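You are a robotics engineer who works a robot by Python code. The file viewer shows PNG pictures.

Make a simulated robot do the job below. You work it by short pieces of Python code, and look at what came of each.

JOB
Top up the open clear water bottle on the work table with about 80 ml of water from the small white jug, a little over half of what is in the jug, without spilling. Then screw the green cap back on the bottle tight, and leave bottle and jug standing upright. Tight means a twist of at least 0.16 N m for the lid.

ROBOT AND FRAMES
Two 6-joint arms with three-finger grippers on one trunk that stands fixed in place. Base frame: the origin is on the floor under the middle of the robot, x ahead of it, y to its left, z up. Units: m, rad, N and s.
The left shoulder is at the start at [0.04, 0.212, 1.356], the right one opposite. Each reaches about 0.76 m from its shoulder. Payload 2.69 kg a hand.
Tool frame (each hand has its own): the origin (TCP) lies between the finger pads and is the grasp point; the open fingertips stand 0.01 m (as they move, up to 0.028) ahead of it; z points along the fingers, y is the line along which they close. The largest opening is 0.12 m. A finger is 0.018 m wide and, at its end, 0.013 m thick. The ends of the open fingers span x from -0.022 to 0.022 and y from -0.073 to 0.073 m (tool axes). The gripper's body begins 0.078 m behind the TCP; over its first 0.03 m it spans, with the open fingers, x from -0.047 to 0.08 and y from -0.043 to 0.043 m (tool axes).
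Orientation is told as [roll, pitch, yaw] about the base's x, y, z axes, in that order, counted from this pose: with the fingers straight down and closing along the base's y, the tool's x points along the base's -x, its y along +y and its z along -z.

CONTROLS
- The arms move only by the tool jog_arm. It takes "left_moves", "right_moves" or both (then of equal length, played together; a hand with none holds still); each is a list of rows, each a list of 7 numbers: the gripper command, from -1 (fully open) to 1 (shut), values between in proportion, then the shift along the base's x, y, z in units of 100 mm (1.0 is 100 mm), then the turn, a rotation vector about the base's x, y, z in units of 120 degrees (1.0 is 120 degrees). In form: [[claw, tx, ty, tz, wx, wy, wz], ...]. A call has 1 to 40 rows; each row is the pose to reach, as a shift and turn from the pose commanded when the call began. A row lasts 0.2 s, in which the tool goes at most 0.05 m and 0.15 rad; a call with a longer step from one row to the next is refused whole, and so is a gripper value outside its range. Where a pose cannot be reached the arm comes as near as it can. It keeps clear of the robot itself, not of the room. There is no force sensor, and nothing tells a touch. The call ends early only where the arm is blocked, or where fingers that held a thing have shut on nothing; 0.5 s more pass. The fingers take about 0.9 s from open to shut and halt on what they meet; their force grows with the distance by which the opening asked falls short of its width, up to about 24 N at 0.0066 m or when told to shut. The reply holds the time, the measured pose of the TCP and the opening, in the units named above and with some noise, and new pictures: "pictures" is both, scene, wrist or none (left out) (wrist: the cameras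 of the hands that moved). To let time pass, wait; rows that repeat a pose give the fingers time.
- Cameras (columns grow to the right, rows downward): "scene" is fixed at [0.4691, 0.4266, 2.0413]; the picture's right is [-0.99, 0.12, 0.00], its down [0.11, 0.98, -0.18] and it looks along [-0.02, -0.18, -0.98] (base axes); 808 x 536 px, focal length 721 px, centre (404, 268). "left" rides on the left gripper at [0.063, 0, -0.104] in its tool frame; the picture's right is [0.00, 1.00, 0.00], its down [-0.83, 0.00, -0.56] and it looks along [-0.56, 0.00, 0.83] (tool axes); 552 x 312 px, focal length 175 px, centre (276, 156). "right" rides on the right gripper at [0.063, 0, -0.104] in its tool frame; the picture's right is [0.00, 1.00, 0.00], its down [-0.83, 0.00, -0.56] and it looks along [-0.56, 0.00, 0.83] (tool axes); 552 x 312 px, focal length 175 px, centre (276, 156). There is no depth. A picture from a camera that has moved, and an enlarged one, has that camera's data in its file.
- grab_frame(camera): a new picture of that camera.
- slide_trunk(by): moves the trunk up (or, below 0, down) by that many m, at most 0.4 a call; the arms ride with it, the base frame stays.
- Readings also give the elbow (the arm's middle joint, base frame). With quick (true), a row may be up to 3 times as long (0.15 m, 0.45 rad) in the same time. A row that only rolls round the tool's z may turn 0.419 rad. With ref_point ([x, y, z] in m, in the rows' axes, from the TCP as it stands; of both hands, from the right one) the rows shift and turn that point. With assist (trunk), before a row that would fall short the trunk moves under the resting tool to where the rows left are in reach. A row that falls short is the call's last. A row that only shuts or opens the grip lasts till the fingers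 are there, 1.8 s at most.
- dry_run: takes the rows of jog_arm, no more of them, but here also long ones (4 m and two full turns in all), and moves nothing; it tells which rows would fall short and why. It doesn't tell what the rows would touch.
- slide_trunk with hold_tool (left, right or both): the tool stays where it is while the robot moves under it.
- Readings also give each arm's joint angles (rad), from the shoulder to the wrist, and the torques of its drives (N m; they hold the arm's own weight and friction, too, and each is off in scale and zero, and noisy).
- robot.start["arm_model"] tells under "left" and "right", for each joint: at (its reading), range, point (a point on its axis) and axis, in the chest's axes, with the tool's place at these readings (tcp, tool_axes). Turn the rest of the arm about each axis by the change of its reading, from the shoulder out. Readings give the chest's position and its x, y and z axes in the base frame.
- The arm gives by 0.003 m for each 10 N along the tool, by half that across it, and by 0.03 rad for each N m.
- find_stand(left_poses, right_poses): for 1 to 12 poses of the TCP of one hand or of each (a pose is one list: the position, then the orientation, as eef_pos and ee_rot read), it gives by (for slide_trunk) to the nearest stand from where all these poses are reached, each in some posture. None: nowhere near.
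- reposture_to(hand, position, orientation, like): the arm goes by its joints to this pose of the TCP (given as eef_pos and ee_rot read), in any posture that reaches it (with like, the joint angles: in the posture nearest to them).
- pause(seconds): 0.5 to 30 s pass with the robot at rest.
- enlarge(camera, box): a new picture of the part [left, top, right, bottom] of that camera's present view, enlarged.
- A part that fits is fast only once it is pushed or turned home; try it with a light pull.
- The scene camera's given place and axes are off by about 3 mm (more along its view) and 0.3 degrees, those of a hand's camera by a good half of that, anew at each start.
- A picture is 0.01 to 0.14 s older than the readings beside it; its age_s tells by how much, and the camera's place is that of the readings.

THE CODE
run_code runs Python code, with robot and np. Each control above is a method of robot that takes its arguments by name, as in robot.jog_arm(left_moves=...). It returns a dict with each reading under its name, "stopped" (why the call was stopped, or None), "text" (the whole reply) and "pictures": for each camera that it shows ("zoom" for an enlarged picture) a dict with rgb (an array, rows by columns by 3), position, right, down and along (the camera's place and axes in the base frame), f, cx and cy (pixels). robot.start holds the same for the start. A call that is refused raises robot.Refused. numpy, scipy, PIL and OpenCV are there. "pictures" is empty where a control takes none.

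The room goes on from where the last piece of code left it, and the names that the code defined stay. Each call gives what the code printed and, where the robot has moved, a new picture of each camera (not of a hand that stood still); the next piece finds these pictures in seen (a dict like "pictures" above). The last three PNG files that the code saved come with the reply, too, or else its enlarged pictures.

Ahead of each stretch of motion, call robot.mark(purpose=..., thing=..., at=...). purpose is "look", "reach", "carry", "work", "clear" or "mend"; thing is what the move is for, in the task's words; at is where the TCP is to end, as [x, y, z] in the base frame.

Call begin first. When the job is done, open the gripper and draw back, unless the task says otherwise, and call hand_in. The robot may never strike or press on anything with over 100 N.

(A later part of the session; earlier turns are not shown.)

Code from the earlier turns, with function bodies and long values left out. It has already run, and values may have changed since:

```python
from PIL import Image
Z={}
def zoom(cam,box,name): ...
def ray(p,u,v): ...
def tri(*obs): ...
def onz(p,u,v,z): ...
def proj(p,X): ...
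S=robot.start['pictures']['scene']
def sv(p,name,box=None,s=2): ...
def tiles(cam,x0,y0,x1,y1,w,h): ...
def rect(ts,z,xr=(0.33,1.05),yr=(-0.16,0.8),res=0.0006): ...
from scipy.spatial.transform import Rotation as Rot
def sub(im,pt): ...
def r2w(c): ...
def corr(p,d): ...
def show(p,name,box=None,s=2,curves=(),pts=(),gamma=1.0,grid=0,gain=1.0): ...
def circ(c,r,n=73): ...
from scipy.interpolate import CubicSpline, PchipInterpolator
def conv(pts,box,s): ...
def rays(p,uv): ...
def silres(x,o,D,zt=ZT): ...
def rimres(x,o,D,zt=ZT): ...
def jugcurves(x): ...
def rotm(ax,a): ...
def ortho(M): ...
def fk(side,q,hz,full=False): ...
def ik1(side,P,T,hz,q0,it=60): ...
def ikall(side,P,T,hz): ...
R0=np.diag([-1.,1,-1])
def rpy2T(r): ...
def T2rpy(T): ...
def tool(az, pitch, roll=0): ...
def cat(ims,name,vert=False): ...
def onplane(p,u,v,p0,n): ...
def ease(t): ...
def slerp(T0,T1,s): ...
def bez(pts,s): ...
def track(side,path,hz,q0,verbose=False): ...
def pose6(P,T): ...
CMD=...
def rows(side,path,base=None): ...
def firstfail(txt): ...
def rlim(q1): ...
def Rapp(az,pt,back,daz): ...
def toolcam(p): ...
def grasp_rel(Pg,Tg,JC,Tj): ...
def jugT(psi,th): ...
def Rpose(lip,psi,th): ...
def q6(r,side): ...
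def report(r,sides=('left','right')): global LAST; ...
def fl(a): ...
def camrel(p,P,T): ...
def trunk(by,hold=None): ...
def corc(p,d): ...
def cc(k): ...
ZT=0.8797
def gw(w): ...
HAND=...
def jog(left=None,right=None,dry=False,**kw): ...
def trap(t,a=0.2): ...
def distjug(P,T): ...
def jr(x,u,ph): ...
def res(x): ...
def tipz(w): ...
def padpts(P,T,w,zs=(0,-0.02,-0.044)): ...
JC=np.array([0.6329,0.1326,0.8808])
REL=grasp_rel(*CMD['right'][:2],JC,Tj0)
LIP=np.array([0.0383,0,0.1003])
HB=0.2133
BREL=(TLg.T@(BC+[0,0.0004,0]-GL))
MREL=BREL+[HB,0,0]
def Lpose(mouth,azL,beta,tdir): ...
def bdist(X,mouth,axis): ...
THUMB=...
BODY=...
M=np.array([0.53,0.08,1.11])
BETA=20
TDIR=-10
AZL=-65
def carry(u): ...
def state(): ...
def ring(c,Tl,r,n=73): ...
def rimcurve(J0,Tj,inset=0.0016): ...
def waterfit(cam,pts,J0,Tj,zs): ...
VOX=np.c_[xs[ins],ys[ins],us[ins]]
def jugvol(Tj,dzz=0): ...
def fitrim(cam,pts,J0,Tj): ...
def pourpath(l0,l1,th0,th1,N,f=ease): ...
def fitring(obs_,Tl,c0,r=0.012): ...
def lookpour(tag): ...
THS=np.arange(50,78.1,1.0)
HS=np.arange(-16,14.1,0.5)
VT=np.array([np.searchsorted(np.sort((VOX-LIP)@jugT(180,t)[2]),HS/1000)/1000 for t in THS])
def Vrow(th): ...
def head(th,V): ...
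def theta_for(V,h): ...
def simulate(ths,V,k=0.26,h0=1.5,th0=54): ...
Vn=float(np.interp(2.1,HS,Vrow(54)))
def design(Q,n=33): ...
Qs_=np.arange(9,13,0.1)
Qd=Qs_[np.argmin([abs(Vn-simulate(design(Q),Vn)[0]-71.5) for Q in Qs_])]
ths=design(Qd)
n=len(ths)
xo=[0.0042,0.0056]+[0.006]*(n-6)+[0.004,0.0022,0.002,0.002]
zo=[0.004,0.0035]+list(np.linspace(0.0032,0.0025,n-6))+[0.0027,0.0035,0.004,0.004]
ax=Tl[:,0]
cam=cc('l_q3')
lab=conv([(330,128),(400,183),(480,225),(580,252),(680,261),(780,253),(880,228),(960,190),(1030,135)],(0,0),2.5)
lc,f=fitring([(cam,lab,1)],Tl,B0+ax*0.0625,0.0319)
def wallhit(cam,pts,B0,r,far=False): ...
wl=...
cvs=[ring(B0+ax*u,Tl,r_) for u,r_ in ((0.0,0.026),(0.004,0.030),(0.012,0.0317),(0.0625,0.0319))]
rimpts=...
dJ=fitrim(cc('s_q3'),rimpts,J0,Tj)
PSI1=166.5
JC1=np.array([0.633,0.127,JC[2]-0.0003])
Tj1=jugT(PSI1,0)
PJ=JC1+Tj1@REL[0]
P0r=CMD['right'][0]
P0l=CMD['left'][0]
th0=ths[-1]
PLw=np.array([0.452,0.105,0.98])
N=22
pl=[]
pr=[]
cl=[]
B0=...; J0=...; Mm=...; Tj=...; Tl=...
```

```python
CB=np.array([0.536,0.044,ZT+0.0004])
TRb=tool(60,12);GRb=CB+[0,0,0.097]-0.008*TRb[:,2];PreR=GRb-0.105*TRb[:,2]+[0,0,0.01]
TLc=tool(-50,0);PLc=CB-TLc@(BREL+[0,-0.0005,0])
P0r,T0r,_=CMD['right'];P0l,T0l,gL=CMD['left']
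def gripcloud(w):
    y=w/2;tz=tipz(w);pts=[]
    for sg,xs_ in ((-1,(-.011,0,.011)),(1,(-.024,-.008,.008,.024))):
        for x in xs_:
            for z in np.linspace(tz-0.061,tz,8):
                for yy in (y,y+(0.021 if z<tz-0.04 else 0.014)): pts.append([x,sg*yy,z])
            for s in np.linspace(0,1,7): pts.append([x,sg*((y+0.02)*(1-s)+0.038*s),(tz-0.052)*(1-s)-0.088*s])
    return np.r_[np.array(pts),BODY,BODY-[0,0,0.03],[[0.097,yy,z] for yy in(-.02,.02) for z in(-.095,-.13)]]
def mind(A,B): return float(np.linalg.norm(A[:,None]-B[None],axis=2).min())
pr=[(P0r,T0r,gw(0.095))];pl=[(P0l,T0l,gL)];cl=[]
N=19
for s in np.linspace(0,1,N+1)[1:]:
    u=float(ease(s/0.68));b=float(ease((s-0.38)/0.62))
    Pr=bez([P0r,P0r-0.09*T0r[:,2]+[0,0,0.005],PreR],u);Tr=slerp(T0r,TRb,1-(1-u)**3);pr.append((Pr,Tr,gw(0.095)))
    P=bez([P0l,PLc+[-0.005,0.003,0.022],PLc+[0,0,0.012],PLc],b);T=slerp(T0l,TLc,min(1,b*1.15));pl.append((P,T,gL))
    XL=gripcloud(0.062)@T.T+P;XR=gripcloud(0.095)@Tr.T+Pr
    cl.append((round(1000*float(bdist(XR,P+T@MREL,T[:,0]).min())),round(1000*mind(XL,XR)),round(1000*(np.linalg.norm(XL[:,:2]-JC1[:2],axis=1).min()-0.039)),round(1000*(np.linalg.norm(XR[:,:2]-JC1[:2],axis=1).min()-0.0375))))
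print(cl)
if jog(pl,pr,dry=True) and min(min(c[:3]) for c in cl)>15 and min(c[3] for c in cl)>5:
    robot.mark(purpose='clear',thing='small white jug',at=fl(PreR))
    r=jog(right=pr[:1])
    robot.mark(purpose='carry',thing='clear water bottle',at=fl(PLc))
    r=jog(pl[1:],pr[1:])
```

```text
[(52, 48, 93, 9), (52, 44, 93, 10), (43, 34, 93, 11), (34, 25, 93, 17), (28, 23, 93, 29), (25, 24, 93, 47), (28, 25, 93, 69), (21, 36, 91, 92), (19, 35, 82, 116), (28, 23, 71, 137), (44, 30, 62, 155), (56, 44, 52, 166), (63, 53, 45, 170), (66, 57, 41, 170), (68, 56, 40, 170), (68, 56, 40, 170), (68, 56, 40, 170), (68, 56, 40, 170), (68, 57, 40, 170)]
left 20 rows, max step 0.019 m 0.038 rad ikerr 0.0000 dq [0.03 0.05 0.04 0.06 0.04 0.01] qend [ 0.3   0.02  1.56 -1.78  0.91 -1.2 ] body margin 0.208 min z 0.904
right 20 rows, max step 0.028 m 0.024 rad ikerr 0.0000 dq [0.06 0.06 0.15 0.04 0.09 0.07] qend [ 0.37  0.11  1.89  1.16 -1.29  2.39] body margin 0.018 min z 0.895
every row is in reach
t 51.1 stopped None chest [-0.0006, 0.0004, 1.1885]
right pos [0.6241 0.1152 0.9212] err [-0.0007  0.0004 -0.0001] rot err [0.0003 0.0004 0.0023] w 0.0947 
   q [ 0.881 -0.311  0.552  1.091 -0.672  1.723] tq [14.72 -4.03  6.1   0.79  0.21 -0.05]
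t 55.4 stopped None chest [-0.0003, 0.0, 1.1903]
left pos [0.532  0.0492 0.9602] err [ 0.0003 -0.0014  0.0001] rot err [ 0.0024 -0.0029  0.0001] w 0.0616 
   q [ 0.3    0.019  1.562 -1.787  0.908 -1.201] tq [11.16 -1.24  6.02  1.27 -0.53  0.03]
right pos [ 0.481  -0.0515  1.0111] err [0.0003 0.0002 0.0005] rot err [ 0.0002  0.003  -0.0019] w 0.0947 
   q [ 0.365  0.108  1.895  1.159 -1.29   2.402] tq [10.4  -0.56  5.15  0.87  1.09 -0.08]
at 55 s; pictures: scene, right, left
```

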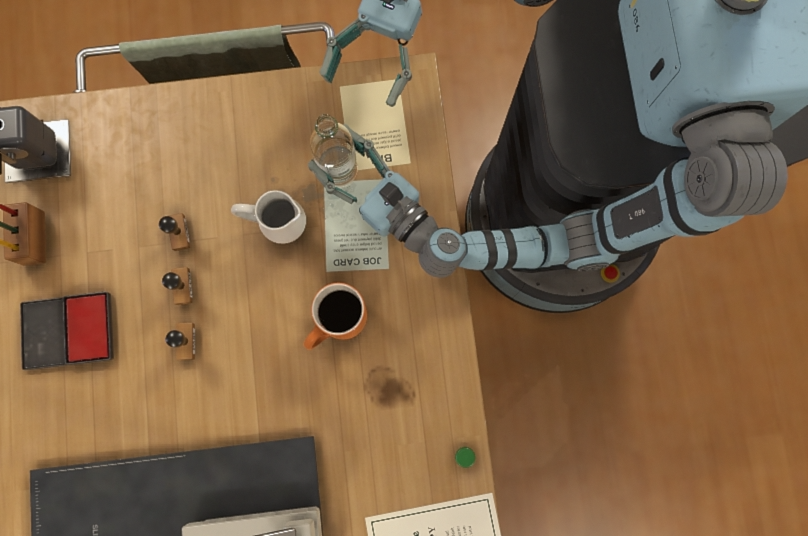

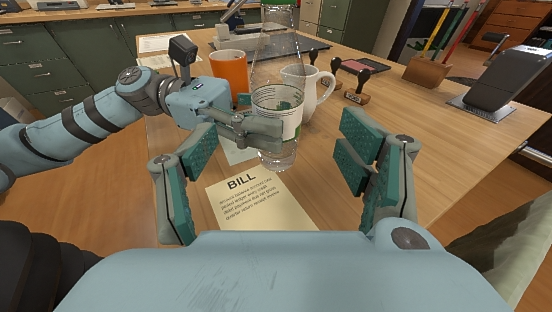

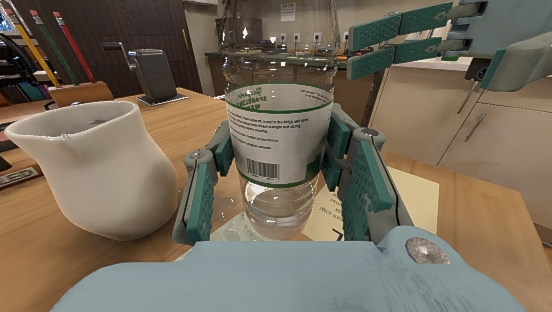

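```python
zoom('right',[230,126,322,178],'r_w1');cam=cc('r_w1')
cat([show(cam,None,(130,0,420,312),2.7,grid=25,gain=1.3),show(cam,None,(130,0,420,312),2.7,gain=1.3,curves=[circ(CB+[0,0,u],r_) for u,r_ in ((0,0.026),(0.03,0.0305),(0.0625,0.0319))])],'a.png')
zoom('right',[232,0,324,52],'r_n1');show(cc('r_n1'),'b.png',s=2,grid=25,curves=[circ(CB+[0,0,u],r_) for u,r_ in ((0.1975,0.016),)])
u,v=proj(S,CB+[0,0,0.15]).astype(int);zoom('scene',[int(u-67),int(v-40),int(u+68),int(v+50)],'s_c1');show(cc('s_c1'),'c.png',s=1.8,curves=[circ(CB+[0,0,u],r_) for u,r_ in ((HB,0.012),(0.0625,0.0319))])
```

```text
at 56 s; pictures: a.png, b.png, c.png
```

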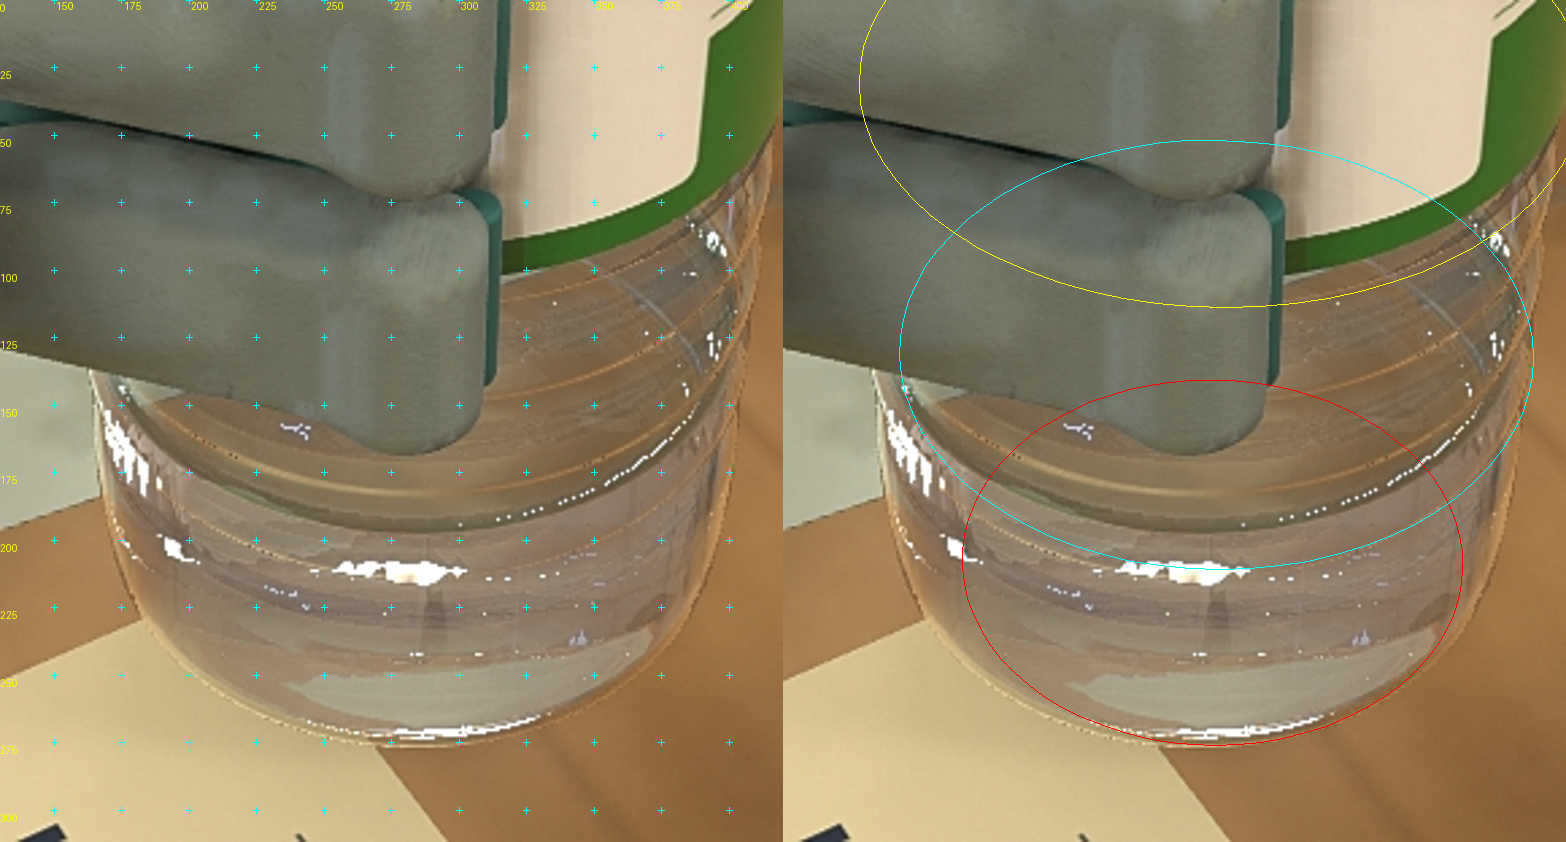

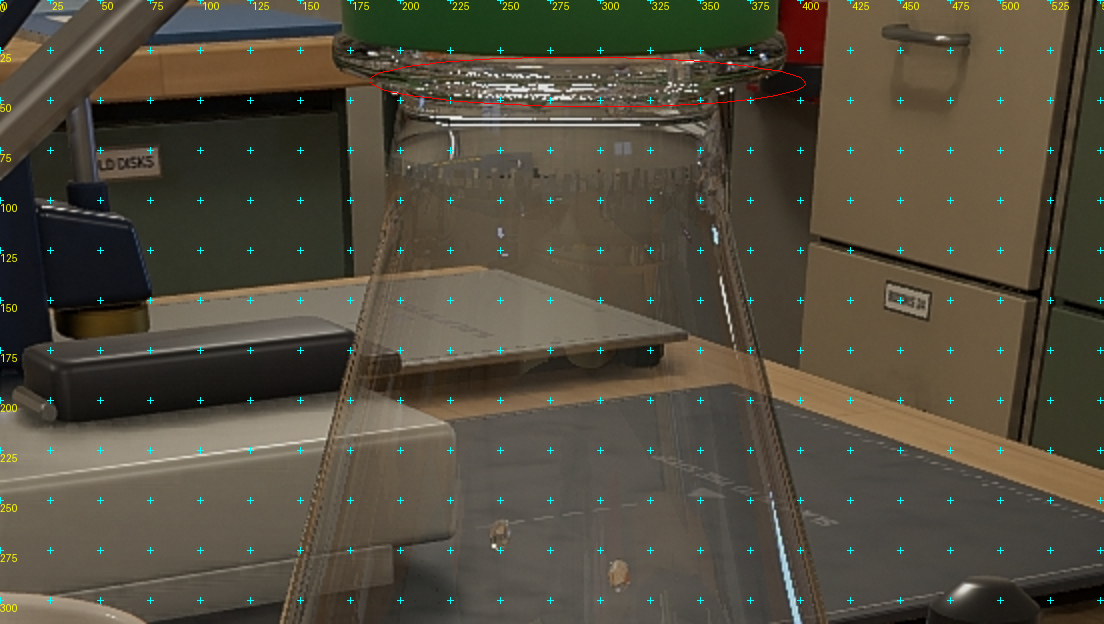

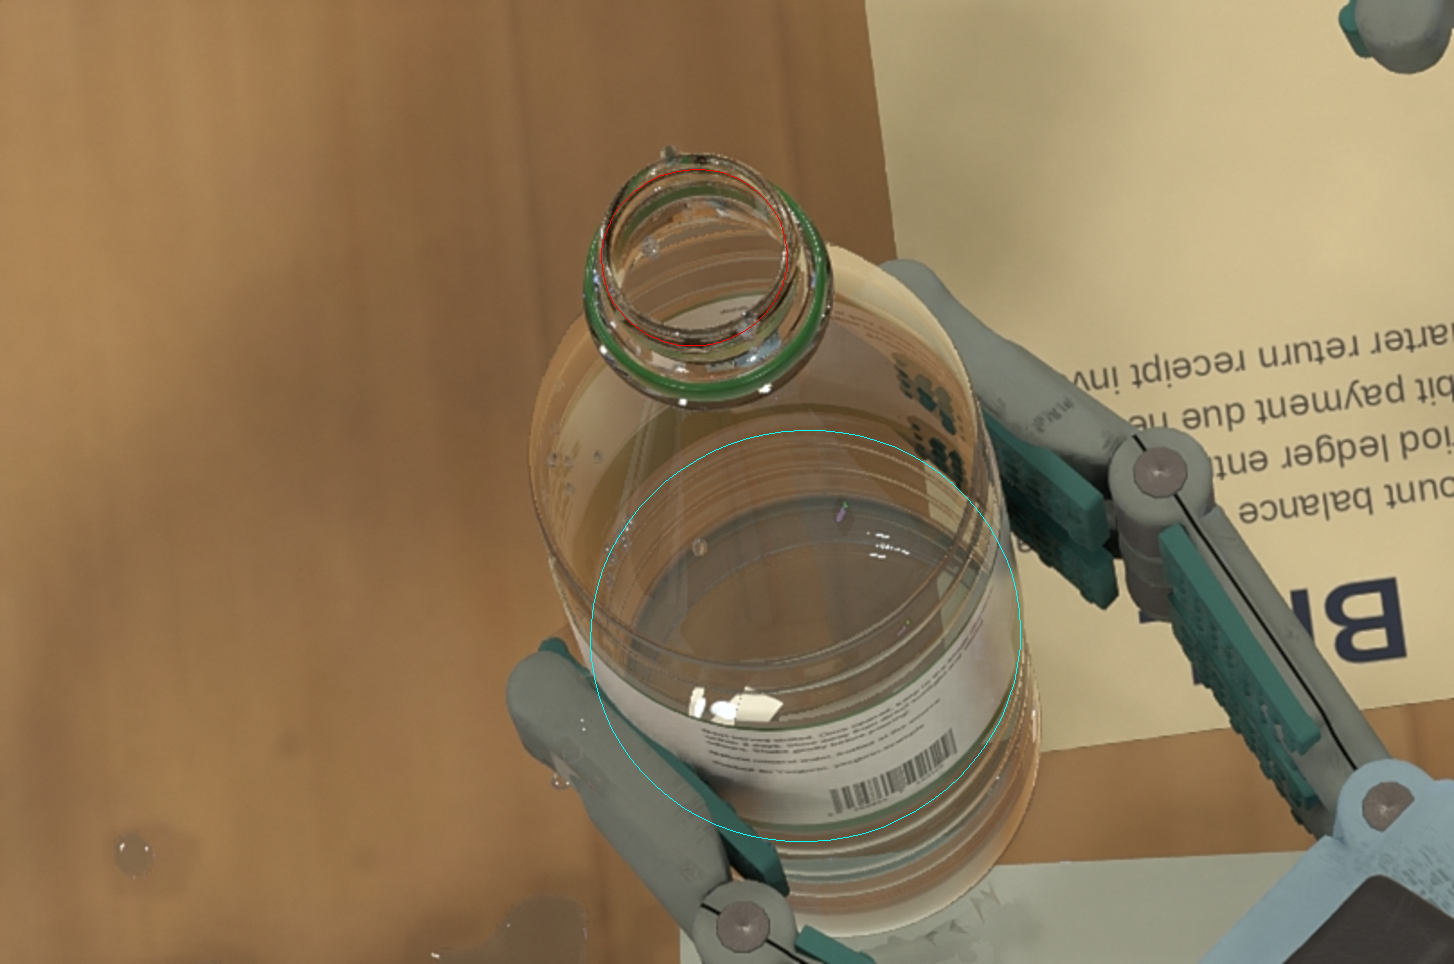

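```python
P,T,_=CMD['left']
robot.mark(purpose='clear',thing='clear water bottle',at=fl(P+[0,0,0.175]))
r=jog(left=[(P,T,gw(0.092))])
if r['left_gripper_width']>0.085:
    r=trunk(0.175,hold='right');HZ=1.365;print(r['text'])
    u,v=proj(S,CB+[0,0,0.15]).astype(int);CBOX=[int(u-67),int(v-40),int(u+68),int(v+50)];zoom('scene',CBOX,'s_c2');show(cc('s_c2'),'a.png',s=1.8,curves=[circ(CB+[0,0,u],r_) for u,r_ in ((HB,0.012),(0.0625,0.0319))])
    zoom('left',[200,145,356,233],'l_n2');show(cc('l_n2'),'b.png',s=2.5,curves=[circ(CB+[0,0,u],r_) for u,r_ in ((HB,0.012),)],grid=25)
    zoom('scene',[400,412,535,502],'s_cap2');show(cc('s_cap2'),'c.png',(290,170,490,370),s=4.5,grid=20)
```

```text
t 56.7 stopped None chest [-0.0005, 0.0, 1.1903]
left pos [0.5318 0.0511 0.9587] err [ 0.0001  0.0005 -0.0014] rot err [ 0.0024 -0.0029 -0.0009] w 0.0918 
   q [ 0.298  0.024  1.562 -1.782  0.908 -1.203] tq [10.93 -0.85  5.13  1.2  -0.46 -0.02]
t 59.9 stopped None chest [-0.0001, -0.0003, 1.3644]
left pos [0.5325 0.0507 1.1348] err [ 0.0008  0.0001 -0.0003] rot err [ 0.0038 -0.003   0.0021] w 0.0918 
   q [ 0.3    0.023  1.559 -1.784  0.908 -1.204] tq [10.9  -1.03  5.59  1.13 -0.44  0.05]
right pos [ 0.4816 -0.0506  1.01  ] err [ 0.0009  0.0011 -0.0006] rot err [-0.0014  0.0003 -0.0006] w 0.0947 
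   q [ 0.232  0.068  1.332  1.403 -1.073  1.677] tq [ 9.35 -0.79  6.27  1.15  0.07 -0.01]
time: 59.9
left_eef_pos: [0.5325, 0.0507, 1.1348]
left_ee_rot: [-1.366, 1.566, 0.905]
left_gripper_width: 0.0918
left_joint angles: [0.3, 0.023, 0.0, 1.559, -1.784, 0.908, -1.204]
left_joint torques: [10.9, -1.03, -0.17, 5.59, 1.13, -0.44, 0.05]
left_elbow: [0.1555, 0.2179, 1.0919]
right_eef_pos: [0.4816, -0.0506, 1.01]
right_ee_rot: [0.002, 1.36, -2.093]
right_gripper_width: 0.0947
right_joint angles: [0.232, 0.068, 0.0, 1.332, 1.403, -1.073, 1.677]
right_joint torques: [9.35, -0.79, 0.74, 6.27, 1.15, 0.07, -0.01]
right_elbow: [0.1364, -0.2335, 1.0843]
trunk travel left (down, up): [-0.492, 0.005]
chest position: [-0.0001, -0.0003, 1.3644]
chest axes: [[1.0, 0.0, -0.0002], [0.0, 1.0, 0.0], [0.0002, 0.0, 1.0]]
at 60 s; pictures: scene, left, a.png, b.png, c.png
```

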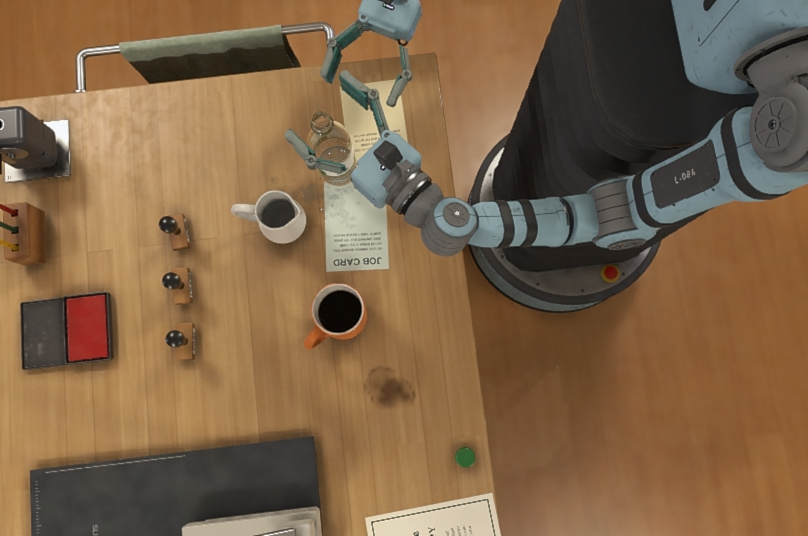

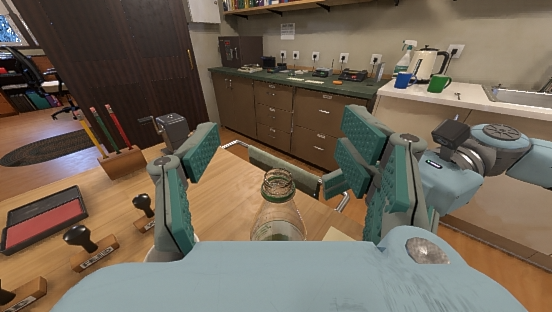

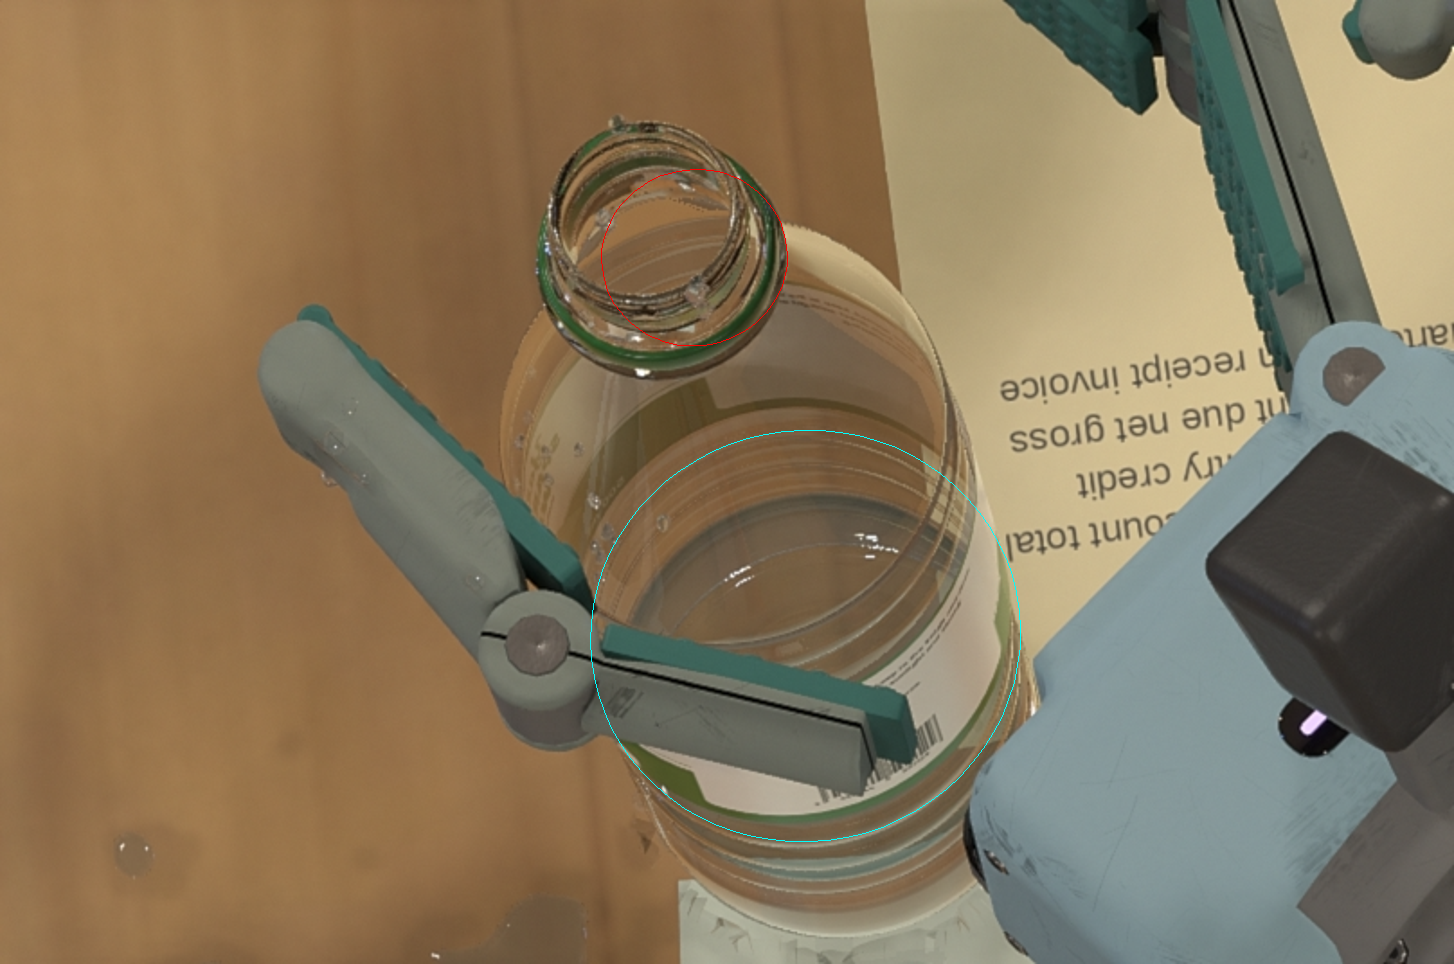

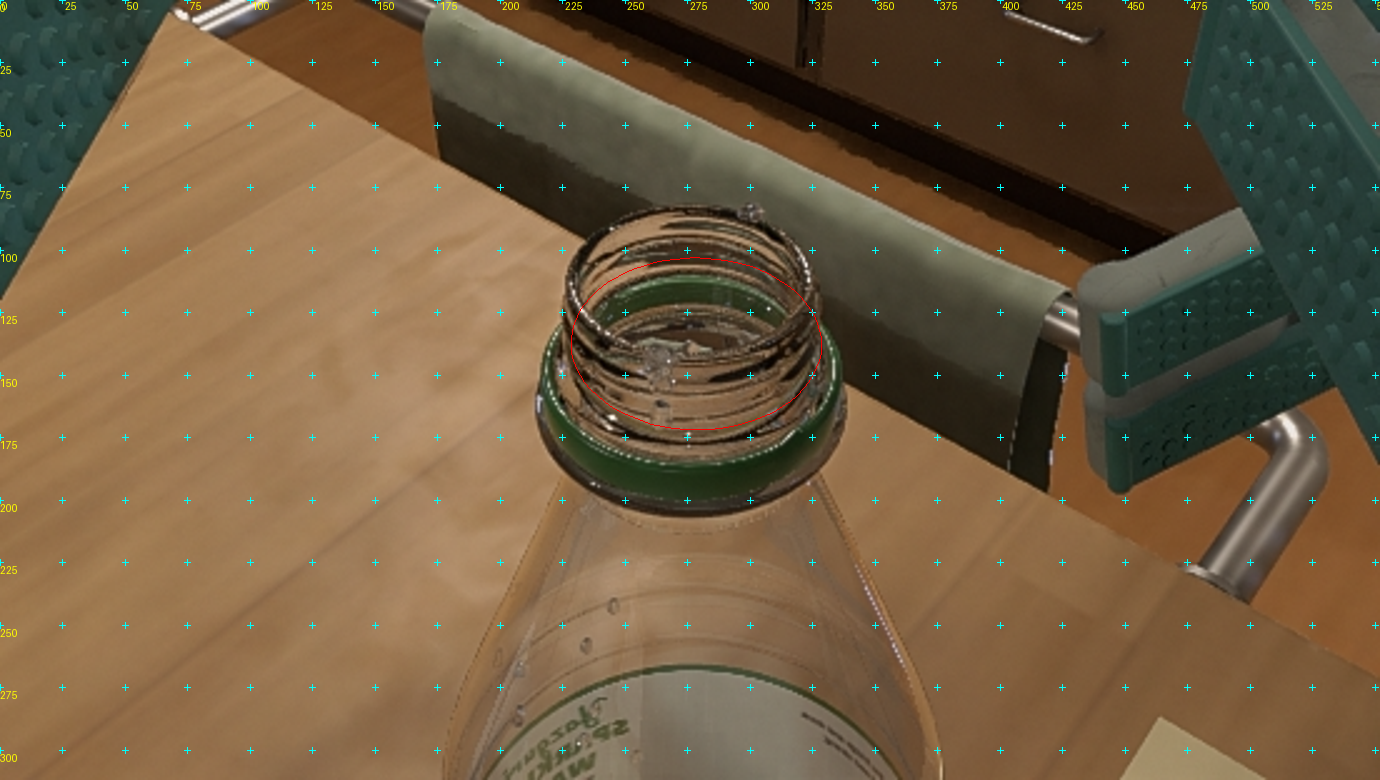

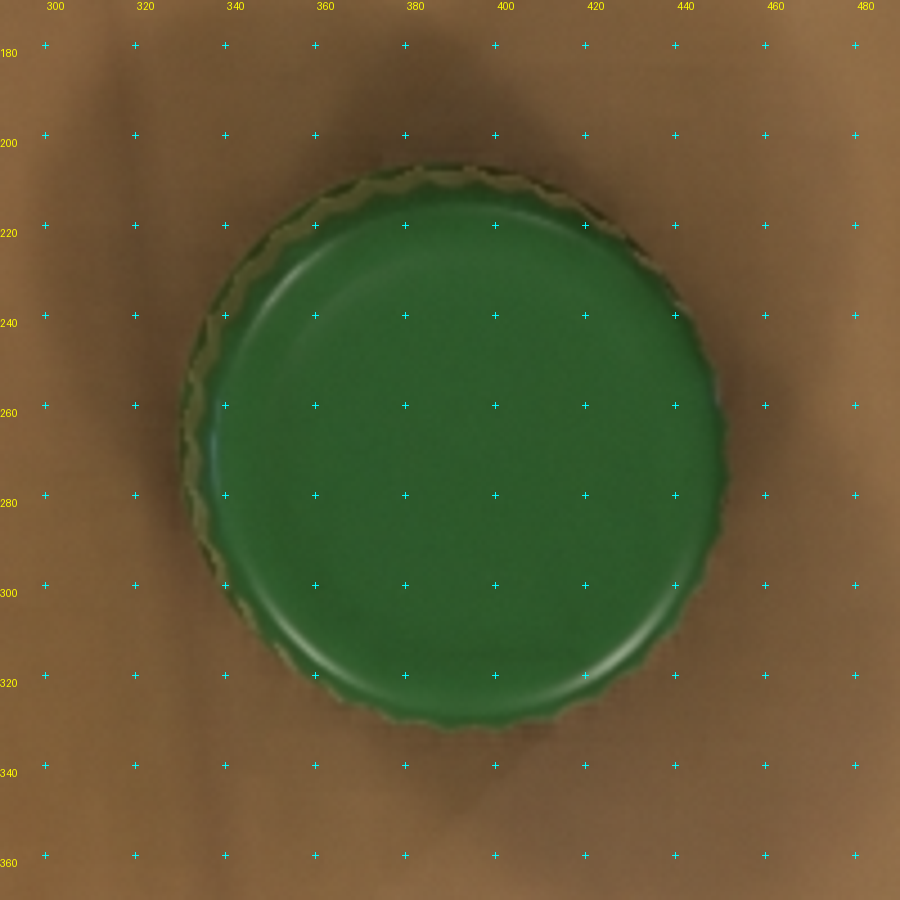

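```python
CAP=onz(cc('s_cap2'),393.7,271,ZT+0.013);print(CAP, onz(cc('s_cap2'),388.5,264.5,ZT))
print(tri((cc('s_cap'),393.7,271),(cc('l_cap'),281.5,154)))
def down(yaw): return rotm([0,0,1],np.radians(yaw))@R0
PC=CB+[0,0,HB+0.018]
for yaw in (-90,0,90,150,180):
    print(yaw,[q.round(2).tolist() for q in ikall('left',np.r_[CAP[:2],0.909],down(yaw),HZ)],[q.round(2).tolist() for q in ikall('left',PC,down(yaw),HZ)])
qa=q6(LAST,'left')
for yaw in (170,):
  qb,e=ik1('left',np.r_[CAP[:2],0.96],down(yaw),HZ,[0.7,0.7,0.8,0.5,-1.4,2.4]);print(qb,e)
  for s in np.linspace(0,1,16):
    P,T=fk('left',qa+(qb-qa)*s,HZ);X=np.r_[gripcloud(0.092),HAND[-13:]]@T.T+P
    print(P.round(3),T[:,2].round(2),'minz %.3f'%X[:,2].min(),'bottle %.3f'%bdist(X,CB+[0.006,-0.005,HB],np.array([0,0,1.])).min(),'mug %.3f'%np.linalg.norm(X-[0.553,0.289,0.95],axis=1).min())
```

```text
[0.3881 0.5292 0.8927] [0.3883 0.5286 0.8797]
(array([0.3879, 0.5295, 0.8922]), [0.0002998311388777998, 0.0002998311388776282])
-90 [[0.66, 0.67, 0.56, 0.53, -1.37, -2.14], [0.66, 0.67, 0.56, -2.62, 1.37, 1.0]] [[1.22, -0.34, 0.6, -0.12, -1.83, -1.28]]
0 [[0.66, 0.67, 0.56, 0.53, -1.37, -0.57], [0.66, 0.67, 0.56, -2.62, 1.37, 2.57]] [[1.22, -0.34, 0.6, -0.12, -1.83, 0.29]]
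90 [[0.66, 0.67, 0.56, 0.52, -1.37, 1.0], [0.66, 0.67, 0.56, -2.62, 1.37, -2.14]] [[1.22, -0.34, 0.6, -0.12, -1.83, 1.86]]
150 [[0.66, 0.67, 0.56, 0.53, -1.37, 2.05], [0.66, 0.67, 0.56, -2.62, 1.37, -1.09]] [[1.22, -0.34, 0.6, -0.12, -1.83, 2.91]]
180 [[0.66, 0.67, 0.56, 0.53, -1.37, 2.57], [0.66, 0.67, 0.56, -2.62, 1.37, -0.57]] [[1.22, -0.34, 0.6, -0.12, -1.83, -2.85]]
[ 0.5719  0.7451  0.8721  0.6067 -1.5878  2.5157] 1.4422019228564095e-06
[0.531 0.05  1.134] [ 0.64 -0.77 -0.  ] minz 1.078 bottle 0.037 mug 0.197
[0.558 0.089 1.155] [ 0.74 -0.67  0.11] minz 1.074 bottle 0.056 mug 0.185
[0.582 0.135 1.17 ] [ 0.82 -0.53  0.19] minz 1.073 bottle 0.099 mug 0.177
[0.603 0.189 1.177] [ 0.9  -0.37  0.23] minz 1.072 bottle 0.134 mug 0.172
[0.62  0.248 1.175] [ 0.95 -0.19  0.23] minz 1.071 bottle 0.164 mug 0.159
[0.629 0.308 1.165] [ 0.98 -0.01  0.18] minz 1.069 bottle 0.199 mug 0.150
[0.631 0.368 1.147] [0.98 0.17 0.09] minz 1.054 bottle 0.238 mug 0.144
[0.625 0.423 1.122] [ 0.95  0.32 -0.03] minz 1.029 bottle 0.267 mug 0.146
[0.61  0.473 1.092] [ 0.88  0.45 -0.18] minz 1.012 bottle 0.287 mug 0.144
[0.587 0.513 1.06 ] [ 0.78  0.53 -0.34] minz 0.999 bottle 0.310 mug 0.142
[0.559 0.542 1.029] [ 0.65  0.56 -0.51] minz 0.975 bottle 0.328 mug 0.146
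[0.525 0.559 1.   ] [ 0.51  0.54 -0.67] minz 0.942 bottle 0.339 mug 0.160
[0.49  0.565 0.977] [ 0.37  0.47 -0.8 ] minz 0.922 bottle 0.355 mug 0.174
[0.454 0.561 0.961] [ 0.23  0.34 -0.91] minz 0.917 bottle 0.372 mug 0.190
[0.42  0.548 0.955] [ 0.11  0.18 -0.98] minz 0.923 bottle 0.400 mug 0.213
[0.388 0.529 0.96 ] [ 0.  0. -1.] minz 0.940 bottle 0.412 mug 0.231
at 60 s; pictures: none, as the robot has not moved
```

```python
CAP=np.array([0.3881,0.5291,ZT]);YC=10
qa,_=ik1('left',*CMD['left'][:2],HZ,q6(LAST,'left'))
qb,e=ik1('left',CAP+[0,0,0.072],down(YC),HZ,[0.7,0.7,0.8,0.5,-1.4,-0.4])
qm=np.array([0.15,0.35,1.95])
def qpath(s):
    q=np.zeros(6);q[:3]=bez([qa[:3],qm,qb[:3]+[-0.1,0,0.45],qb[:3]],s)
    q[4]=qa[4]+(qb[4]-qa[4])*PchipInterpolator([0,0.25,0.6,1],[0,0.40,0.75,1])(s)
    q[3]=qa[3]+(qb[3]-qa[3])*PchipInterpolator([0,0.26,0.65,1],[0,0.03,0.66,1])(s)
    q[5]=qa[5]+(qb[5]-qa[5])*PchipInterpolator([0,0.3,0.65,1],[0,0.5,0.6,1])(s)
    return q
sf=np.linspace(0,1,401);F=[fk('left',qpath(s),HZ) for s in sf]
cost=np.r_[0,np.cumsum([max(np.linalg.norm(b[0]-a[0])/0.04,Rot.from_matrix(b[1]@a[1].T).magnitude()/0.143) for a,b in zip(F,F[1:])])]
N=int(np.ceil(cost[-1]/0.9));print(N,qa,qb)
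tt=np.linspace(0,1,N+1)[1:];sl=np.interp(trap(tt,0.1)*cost[-1],cost,sf)
pl=[fk('left',qpath(s),HZ)+(gw(0.092+(0.052-0.092)*float(ease((t-0.3)/0.4)) if t<0.6 else 0.052),) for s,t in zip(sl,tt)]
pl[-1]=(CAP+[0,0,0.072],down(YC),gw(0.052))
GRb=np.array([0.536,0.0436,ZT+0.097])-0.008*TRb[:,2];P0r=CMD['right'][0]
pr=[(bez([P0r,GRb-0.04*TRb[:,2],GRb],float(ease((t-0.35)/0.55))),TRb,gw(0.095)) for t in tt]
for (P,T,g_),s in zip(pl,sl):
    X=np.r_[gripcloud((1-g_)*0.06),HAND[-13:]]@T.T+P
    print(P.round(3),T[:,2].round(2),qpath(s).round(2),'minz %.3f'%X[:,2].min(),'bottle %.3f'%bdist(X,CB+[0.006,-0.005,HB],np.array([0,0,1.])).min(),'mug %.3f'%np.linalg.norm(X-[0.553,0.289,0.95],axis=1).min(),'emb %.3f'%np.linalg.norm(np.maximum([0.63,0.575]-X[:,:2],0),axis=1).min())
jog(pl,pr,dry=True)
ext=[(bez([pl[-1][0],np.array([0.56,0.35,1.1]),PC+[0,0,0.02]],s),down(YC)) for s in np.linspace(0,1,40-N+1)[1:]]
print(robot.dry_run(left_moves=rows('left',pl+ext))['text'])
```

```text
33 [ 0.3012  0.0233  1.5585 -1.7822  0.9073 -1.2006] [ 0.5772  0.7333  0.8365  0.5954 -1.5588 -0.2906]
[0.534 0.055 1.137] [ 0.66 -0.75  0.01] [ 0.3   0.03  1.56 -1.78  0.89 -1.19] minz 1.079 bottle 0.034 mug 0.196 emb 0.375
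[0.542 0.068 1.143] [ 0.7  -0.71  0.03] [ 0.29  0.04  1.58 -1.78  0.83 -1.16] minz 1.081 bottle 0.030 mug 0.192 emb 0.372
[0.553 0.09  1.154] [ 0.76 -0.64  0.06] [ 0.29  0.06  1.6  -1.78  0.73 -1.12] minz 1.084 bottle 0.039 mug 0.187 emb 0.367
[0.565 0.122 1.168] [ 0.83 -0.54  0.11] [ 0.28  0.09  1.63 -1.78  0.59 -1.06] minz 1.088 bottle 0.058 mug 0.183 emb 0.361
[0.574 0.155 1.184] [ 0.89 -0.43  0.17] [ 0.27  0.13  1.65 -1.77  0.46 -0.99] minz 1.092 bottle 0.088 mug 0.182 emb 0.347
[0.579 0.19  1.2  ] [ 0.92 -0.31  0.23] [ 0.26  0.16  1.66 -1.76  0.32 -0.94] minz 1.096 bottle 0.120 mug 0.184 emb 0.315
[0.581 0.225 1.216] [ 0.94 -0.2   0.28] [ 0.26  0.19  1.67 -1.75  0.19 -0.88] minz 1.100 bottle 0.153 mug 0.189 emb 0.285
[0.58  0.261 1.231] [ 0.94 -0.08  0.34] [ 0.26  0.23  1.68 -1.73  0.06 -0.83] minz 1.104 bottle 0.181 mug 0.197 emb 0.253
[0.577 0.297 1.245] [0.92 0.03 0.38] [ 0.27  0.27  1.67 -1.72 -0.07 -0.78] minz 1.108 bottle 0.209 mug 0.207 emb 0.219
[0.572 0.334 1.257] [0.9  0.14 0.42] [ 0.27  0.31  1.66 -1.68 -0.19 -0.75] minz 1.112 bottle 0.235 mug 0.219 emb 0.184
[0.566 0.371 1.263] [0.86 0.26 0.44] [ 0.28  0.35  1.65 -1.6  -0.31 -0.73] minz 1.117 bottle 0.260 mug 0.225 emb 0.151
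[0.562 0.406 1.262] [0.83 0.36 0.42] [ 0.29  0.38  1.63 -1.48 -0.41 -0.72] minz 1.118 bottle 0.269 mug 0.227 emb 0.125
[0.559 0.436 1.255] [0.81 0.45 0.38] [ 0.3   0.41  1.61 -1.35 -0.49 -0.71] minz 1.119 bottle 0.279 mug 0.228 emb 0.105
[0.556 0.463 1.243] [0.79 0.53 0.31] [ 0.31  0.44  1.58 -1.22 -0.56 -0.71] minz 1.120 bottle 0.289 mug 0.231 emb 0.090
[0.554 0.488 1.227] [0.77 0.6  0.23] [ 0.33  0.46  1.56 -1.08 -0.63 -0.7 ] minz 1.122 bottle 0.296 mug 0.234 emb 0.079
[0.552 0.509 1.208] [0.75 0.65 0.14] [ 0.34  0.49  1.53 -0.95 -0.7  -0.7 ] minz 1.122 bottle 0.304 mug 0.237 emb 0.073
[0.549 0.527 1.188] [0.73 0.69 0.04] [ 0.35  0.51  1.5  -0.81 -0.75 -0.69] minz 1.122 bottle 0.313 mug 0.236 emb 0.069
[0.545 0.542 1.166] [ 0.7   0.71 -0.07] [ 0.36  0.53  1.48 -0.68 -0.81 -0.69] minz 1.112 bottle 0.323 mug 0.234 emb 0.055
[0.54  0.554 1.143] [ 0.67  0.72 -0.18] [ 0.37  0.55  1.44 -0.55 -0.87 -0.68] minz 1.093 bottle 0.331 mug 0.233 emb 0.049
[0.533 0.564 1.12 ] [ 0.63  0.72 -0.29] [ 0.39  0.57  1.41 -0.42 -0.93 -0.67] minz 1.073 bottle 0.340 mug 0.232 emb 0.052
[0.525 0.573 1.097] [ 0.59  0.7  -0.4 ] [ 0.41  0.59  1.37 -0.3  -0.99 -0.66] minz 1.049 bottle 0.350 mug 0.233 emb 0.060
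[0.513 0.581 1.076] [ 0.53  0.68 -0.51] [ 0.42  0.62  1.32 -0.19 -1.05 -0.65] minz 1.027 bottle 0.362 mug 0.236 emb 0.072
[0.499 0.587 1.056] [ 0.46  0.65 -0.6 ] [ 0.44  0.64  1.27 -0.09 -1.11 -0.63] minz 1.007 bottle 0.374 mug 0.240 emb 0.086
[0.485 0.59  1.037] [ 0.4   0.61 -0.69] [ 0.46  0.66  1.22  0.01 -1.18 -0.61] minz 0.989 bottle 0.384 mug 0.244 emb 0.102
[0.471 0.59  1.02 ] [ 0.33  0.55 -0.77] [ 0.48  0.68  1.17  0.1  -1.24 -0.58] minz 0.973 bottle 0.395 mug 0.246 emb 0.119
[0.456 0.587 1.005] [ 0.27  0.48 -0.84] [ 0.5   0.69  1.12  0.19 -1.29 -0.54] minz 0.960 bottle 0.405 mug 0.248 emb 0.136
[0.442 0.58  0.992] [ 0.21  0.4  -0.89] [ 0.51  0.7   1.07  0.27 -1.35 -0.51] minz 0.949 bottle 0.416 mug 0.249 emb 0.152
[0.429 0.572 0.98 ] [ 0.15  0.32 -0.94] [ 0.53  0.72  1.02  0.35 -1.4  -0.46] minz 0.941 bottle 0.425 mug 0.250 emb 0.163
[0.416 0.561 0.97 ] [ 0.1   0.23 -0.97] [ 0.54  0.72  0.96  0.43 -1.45 -0.42] minz 0.934 bottle 0.433 mug 0.250 emb 0.175
[0.404 0.549 0.962] [ 0.06  0.13 -0.99] [ 0.56  0.73  0.91  0.5  -1.5  -0.37] minz 0.929 bottle 0.436 mug 0.249 emb 0.186
[0.395 0.538 0.956] [ 0.02  0.06 -1.  ] [ 0.57  0.73  0.87  0.55 -1.53 -0.33] minz 0.927 bottle 0.436 mug 0.248 emb 0.189
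[0.39  0.531 0.953] [ 0.01  0.01 -1.  ] [ 0.58  0.73  0.84  0.59 -1.55 -0.3 ] minz 0.925 bottle 0.435 mug 0.246 emb 0.189
[0.388 0.529 0.952] [ 0.  0. -1.] [ 0.58  0.73  0.84  0.6  -1.56 -0.29] minz 0.925 bottle 0.434 mug 0.245 emb 0.190
left 33 rows, max step 0.039 m 0.139 rad ikerr 0.0000 dq [0.02 0.04 0.05 0.14 0.14 0.06] qend [ 0.58  0.73  0.84  0.6  -1.56 -0.29] body margin 0.208 min z 0.931
right 33 rows, max step 0.009 m 0.000 rad ikerr 0.0000 dq [0.02 0.02 0.05 0.01 0.01 0.03] qend [ 0.52 -0.13  0.72  1.43 -0.92  1.32] body margin 0.091 min z 0.949
left hand would fall short: row 27 (row 27: joint 4 at its end (1 is at the shoulder); short by 0.015 m and 4.59 rad; another posture of the arm reaches the last pose; with assist the robot looks for a place from which the rows are in reach)
left hand would fall short: row 27, 38, 39 (row 27: joint 4 at its end (1 is at the shoulder); short by 0.015 m and 4.59 rad; another posture of the arm reaches the last pose; with assist the robot looks for a place from which the rows are in reach)
at 60 s; pictures: scene
```

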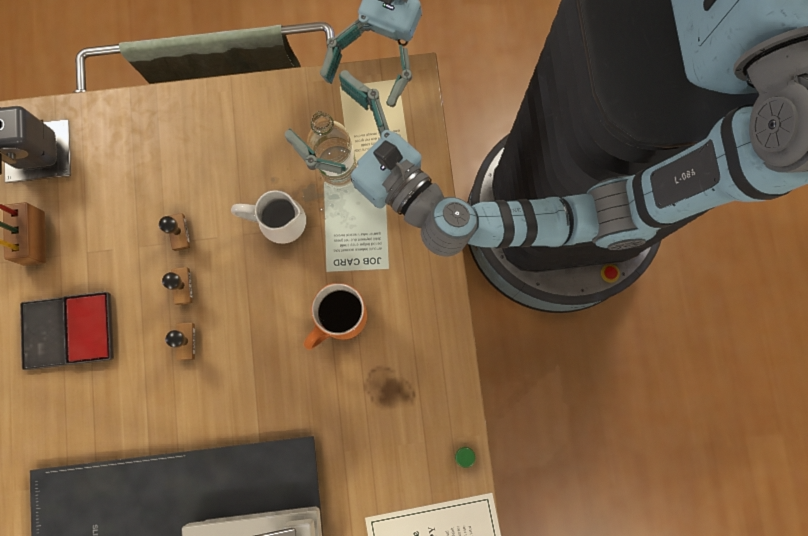

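```python
def probe(path,sgn):
    P,T=path[-1][:2];n=40-len(path);n=min(n,12)
    ext=[(P,T@rotm([0,0,1],sgn*0.35*(i+1))) for i in range(n)]
    t=robot.dry_run(left_moves=rows('left',path+ext))['text'];k=firstfail(t)
    return (None if k is None else round((k-len(path))*0.35,2)),t[t.find('(row'):][:100]
for k in (6,9,12,16,20,24,26):
    print(k,probe(pl[:k],1),probe(pl[:k],-1))
```

```text
6 (2.45, '(row 13: joint 6 at its end (1 is at the shoulder); short by 0.002 m and 0.297 rad; another posture ') (3.15, '(row 15: joint 6 at its end (1 is at the shoulder); short by 0.002 m and 0.506 rad; another posture ')
9 (2.8, '(row 17: joint 6 at its end (1 is at the shoulder); short by 0.002 m and 0.175 rad; another posture ') (3.15, '(row 18: joint 4, 6 at its end (1 is at the shoulder); short by 0.0 m and 5.777 rad; another posture')
12 (2.45, '(row 19: joint 6 at its end (1 is at the shoulder); short by 0.002 m and 0.122 rad; another posture ') (2.8, '(row 20: joint 4 at its end (1 is at the shoulder); short by 0.003 m and 5.201 rad; another posture ')
16 (2.45, '(row 23: joint 6 at its end (1 is at the shoulder); short by 0.002 m and 0.122 rad; another posture ') (2.45, '(row 23: joint 4 at its end (1 is at the shoulder); short by 0.001 m and 4.957 rad; another posture ')
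20 (2.45, '(row 27: joint 6 at its end (1 is at the shoulder); short by 0.001 m and 0.105 rad; another posture ') (1.4, '(row 24: joint 4 at its end (1 is at the shoulder); short by 0.001 m and 4.8 rad; another posture of')
24 (2.8, '(row 32: joint 6 at its end (1 is at the shoulder); short by 0.003 m and 0.419 rad; another posture ') (0.7, '(row 26: joint 4 at its end (1 is at the shoulder); short by 0.001 m and 4.573 rad; another posture ')
26 (2.8, '(row 34: joint 6 at its end (1 is at the shoulder); short by 0.001 m and 0.349 rad; another posture ') (0.35, '(row 27: joint 4 at its end (1 is at the shoulder); short by 0.002 m and 4.451 rad; another posture ')
at 60 s; pictures: scene
```

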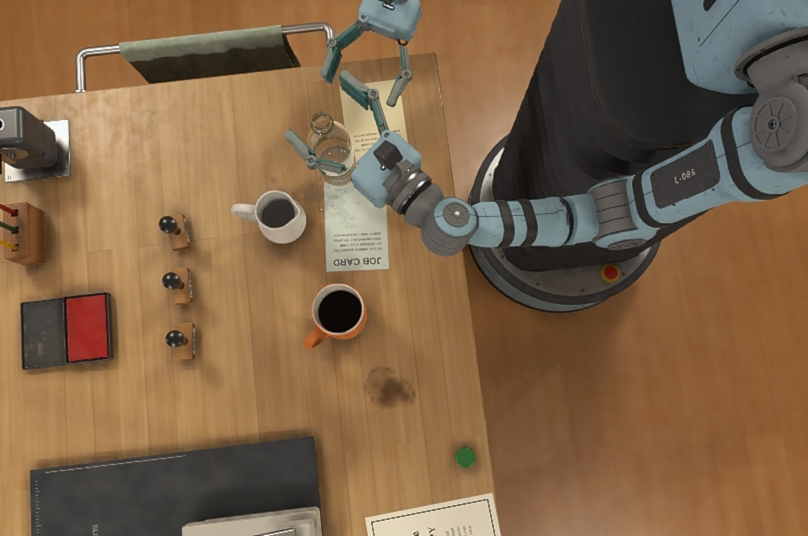

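```python
def rows(side,path,base=None):
    P0,T0,g0=base or CMD[side];out=[];prev=np.zeros(3)
    for it in path:
        P,T=it[0],it[1];g=it[2] if len(it)>2 else g0
        v=Rot.from_matrix(T@T0.T).as_rotvec();a=np.linalg.norm(v)
        if a>1e-6: v=min([v*(a+2*np.pi*k)/a for k in (-1,0,1)],key=lambda w:np.linalg.norm(w-prev))
        prev=v
        out.append([float(g)]+fl((P-P0)*10)+fl(v/np.radians(120)))
    return out
rw=np.array(rows('left',pl));print(np.linalg.norm(np.diff(rw[:,4:],axis=0),axis=1).max()*2.094)
print(robot.dry_run(left_moves=rows('left',pl+ext))['text'])
if jog(pl,pr,dry=True):
    robot.mark(purpose='reach',thing='green cap',at=fl(CAP+[0,0,0.029]))
    try:
        r=jog(pl,pr)
        zoom('left',[184,80,368,184],'l_c1');P,T,_=CMD['left']
        show(cc('l_c1'),'a.png',s=2.8,grid=25,curves=[circ(CAP,0.0158),circ(CAP+[0,0,0.012],0.0158)],pts=[padpts(P,T,r['left_gripper_width'])])
        zoom('scene',CBOX,'s_c3');show(cc('s_c3'),'b.png',s=1.8,curves=[circ(CB+[0,0,u],r_) for u,r_ in ((HB,0.012),(0.097,0.0319))],pts=[padpts(*CMD['right'][:2],r['right_gripper_width'])])
    except robot.Refused as e: print('refused',e)
```

```text
0.14584280494098226
left hand would fall short: row 38, 39 (row 38: joint 5 at its end (1 is at the shoulder); short by 0.069 m and 0.0 rad; another posture of the arm reaches the last pose; with assist the robot looks for a place from which the rows are in reach)
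left 33 rows, max step 0.039 m 0.139 rad ikerr 0.0000 dq [0.02 0.04 0.05 0.14 0.14 0.06] qend [ 0.58  0.73  0.84  0.6  -1.56 -0.29] body margin 0.208 min z 0.931
right 33 rows, max step 0.009 m 0.000 rad ikerr 0.0000 dq [0.02 0.02 0.05 0.01 0.01 0.03] qend [ 0.52 -0.13  0.72  1.43 -0.92  1.32] body margin 0.091 min z 0.949
every row is in reach
t 66.8 stopped None chest [0.0002, 0.0, 1.3643]
left pos [0.3889 0.53   0.9527] err [0.0008 0.0009 0.001 ] rot err [ 0.0012 -0.0008 -0.0015] w 0.0524 
   q [ 0.569  0.737  0.852  0.602 -1.562 -0.286] tq [10.24  9.71  3.29  0.    0.06 -0.08]
right pos [0.5326 0.0378 0.9799] err [0.0005 0.001  0.0015] rot err [-0.0016 -0.      0.0005] w 0.0945 
   q [ 0.51  -0.129  0.749  1.417 -0.918  1.344] tq [12.27 -3.34  5.61  1.06 -0.4  -0.05]
at 67 s; pictures: scene, right, left, a.png, b.png
```

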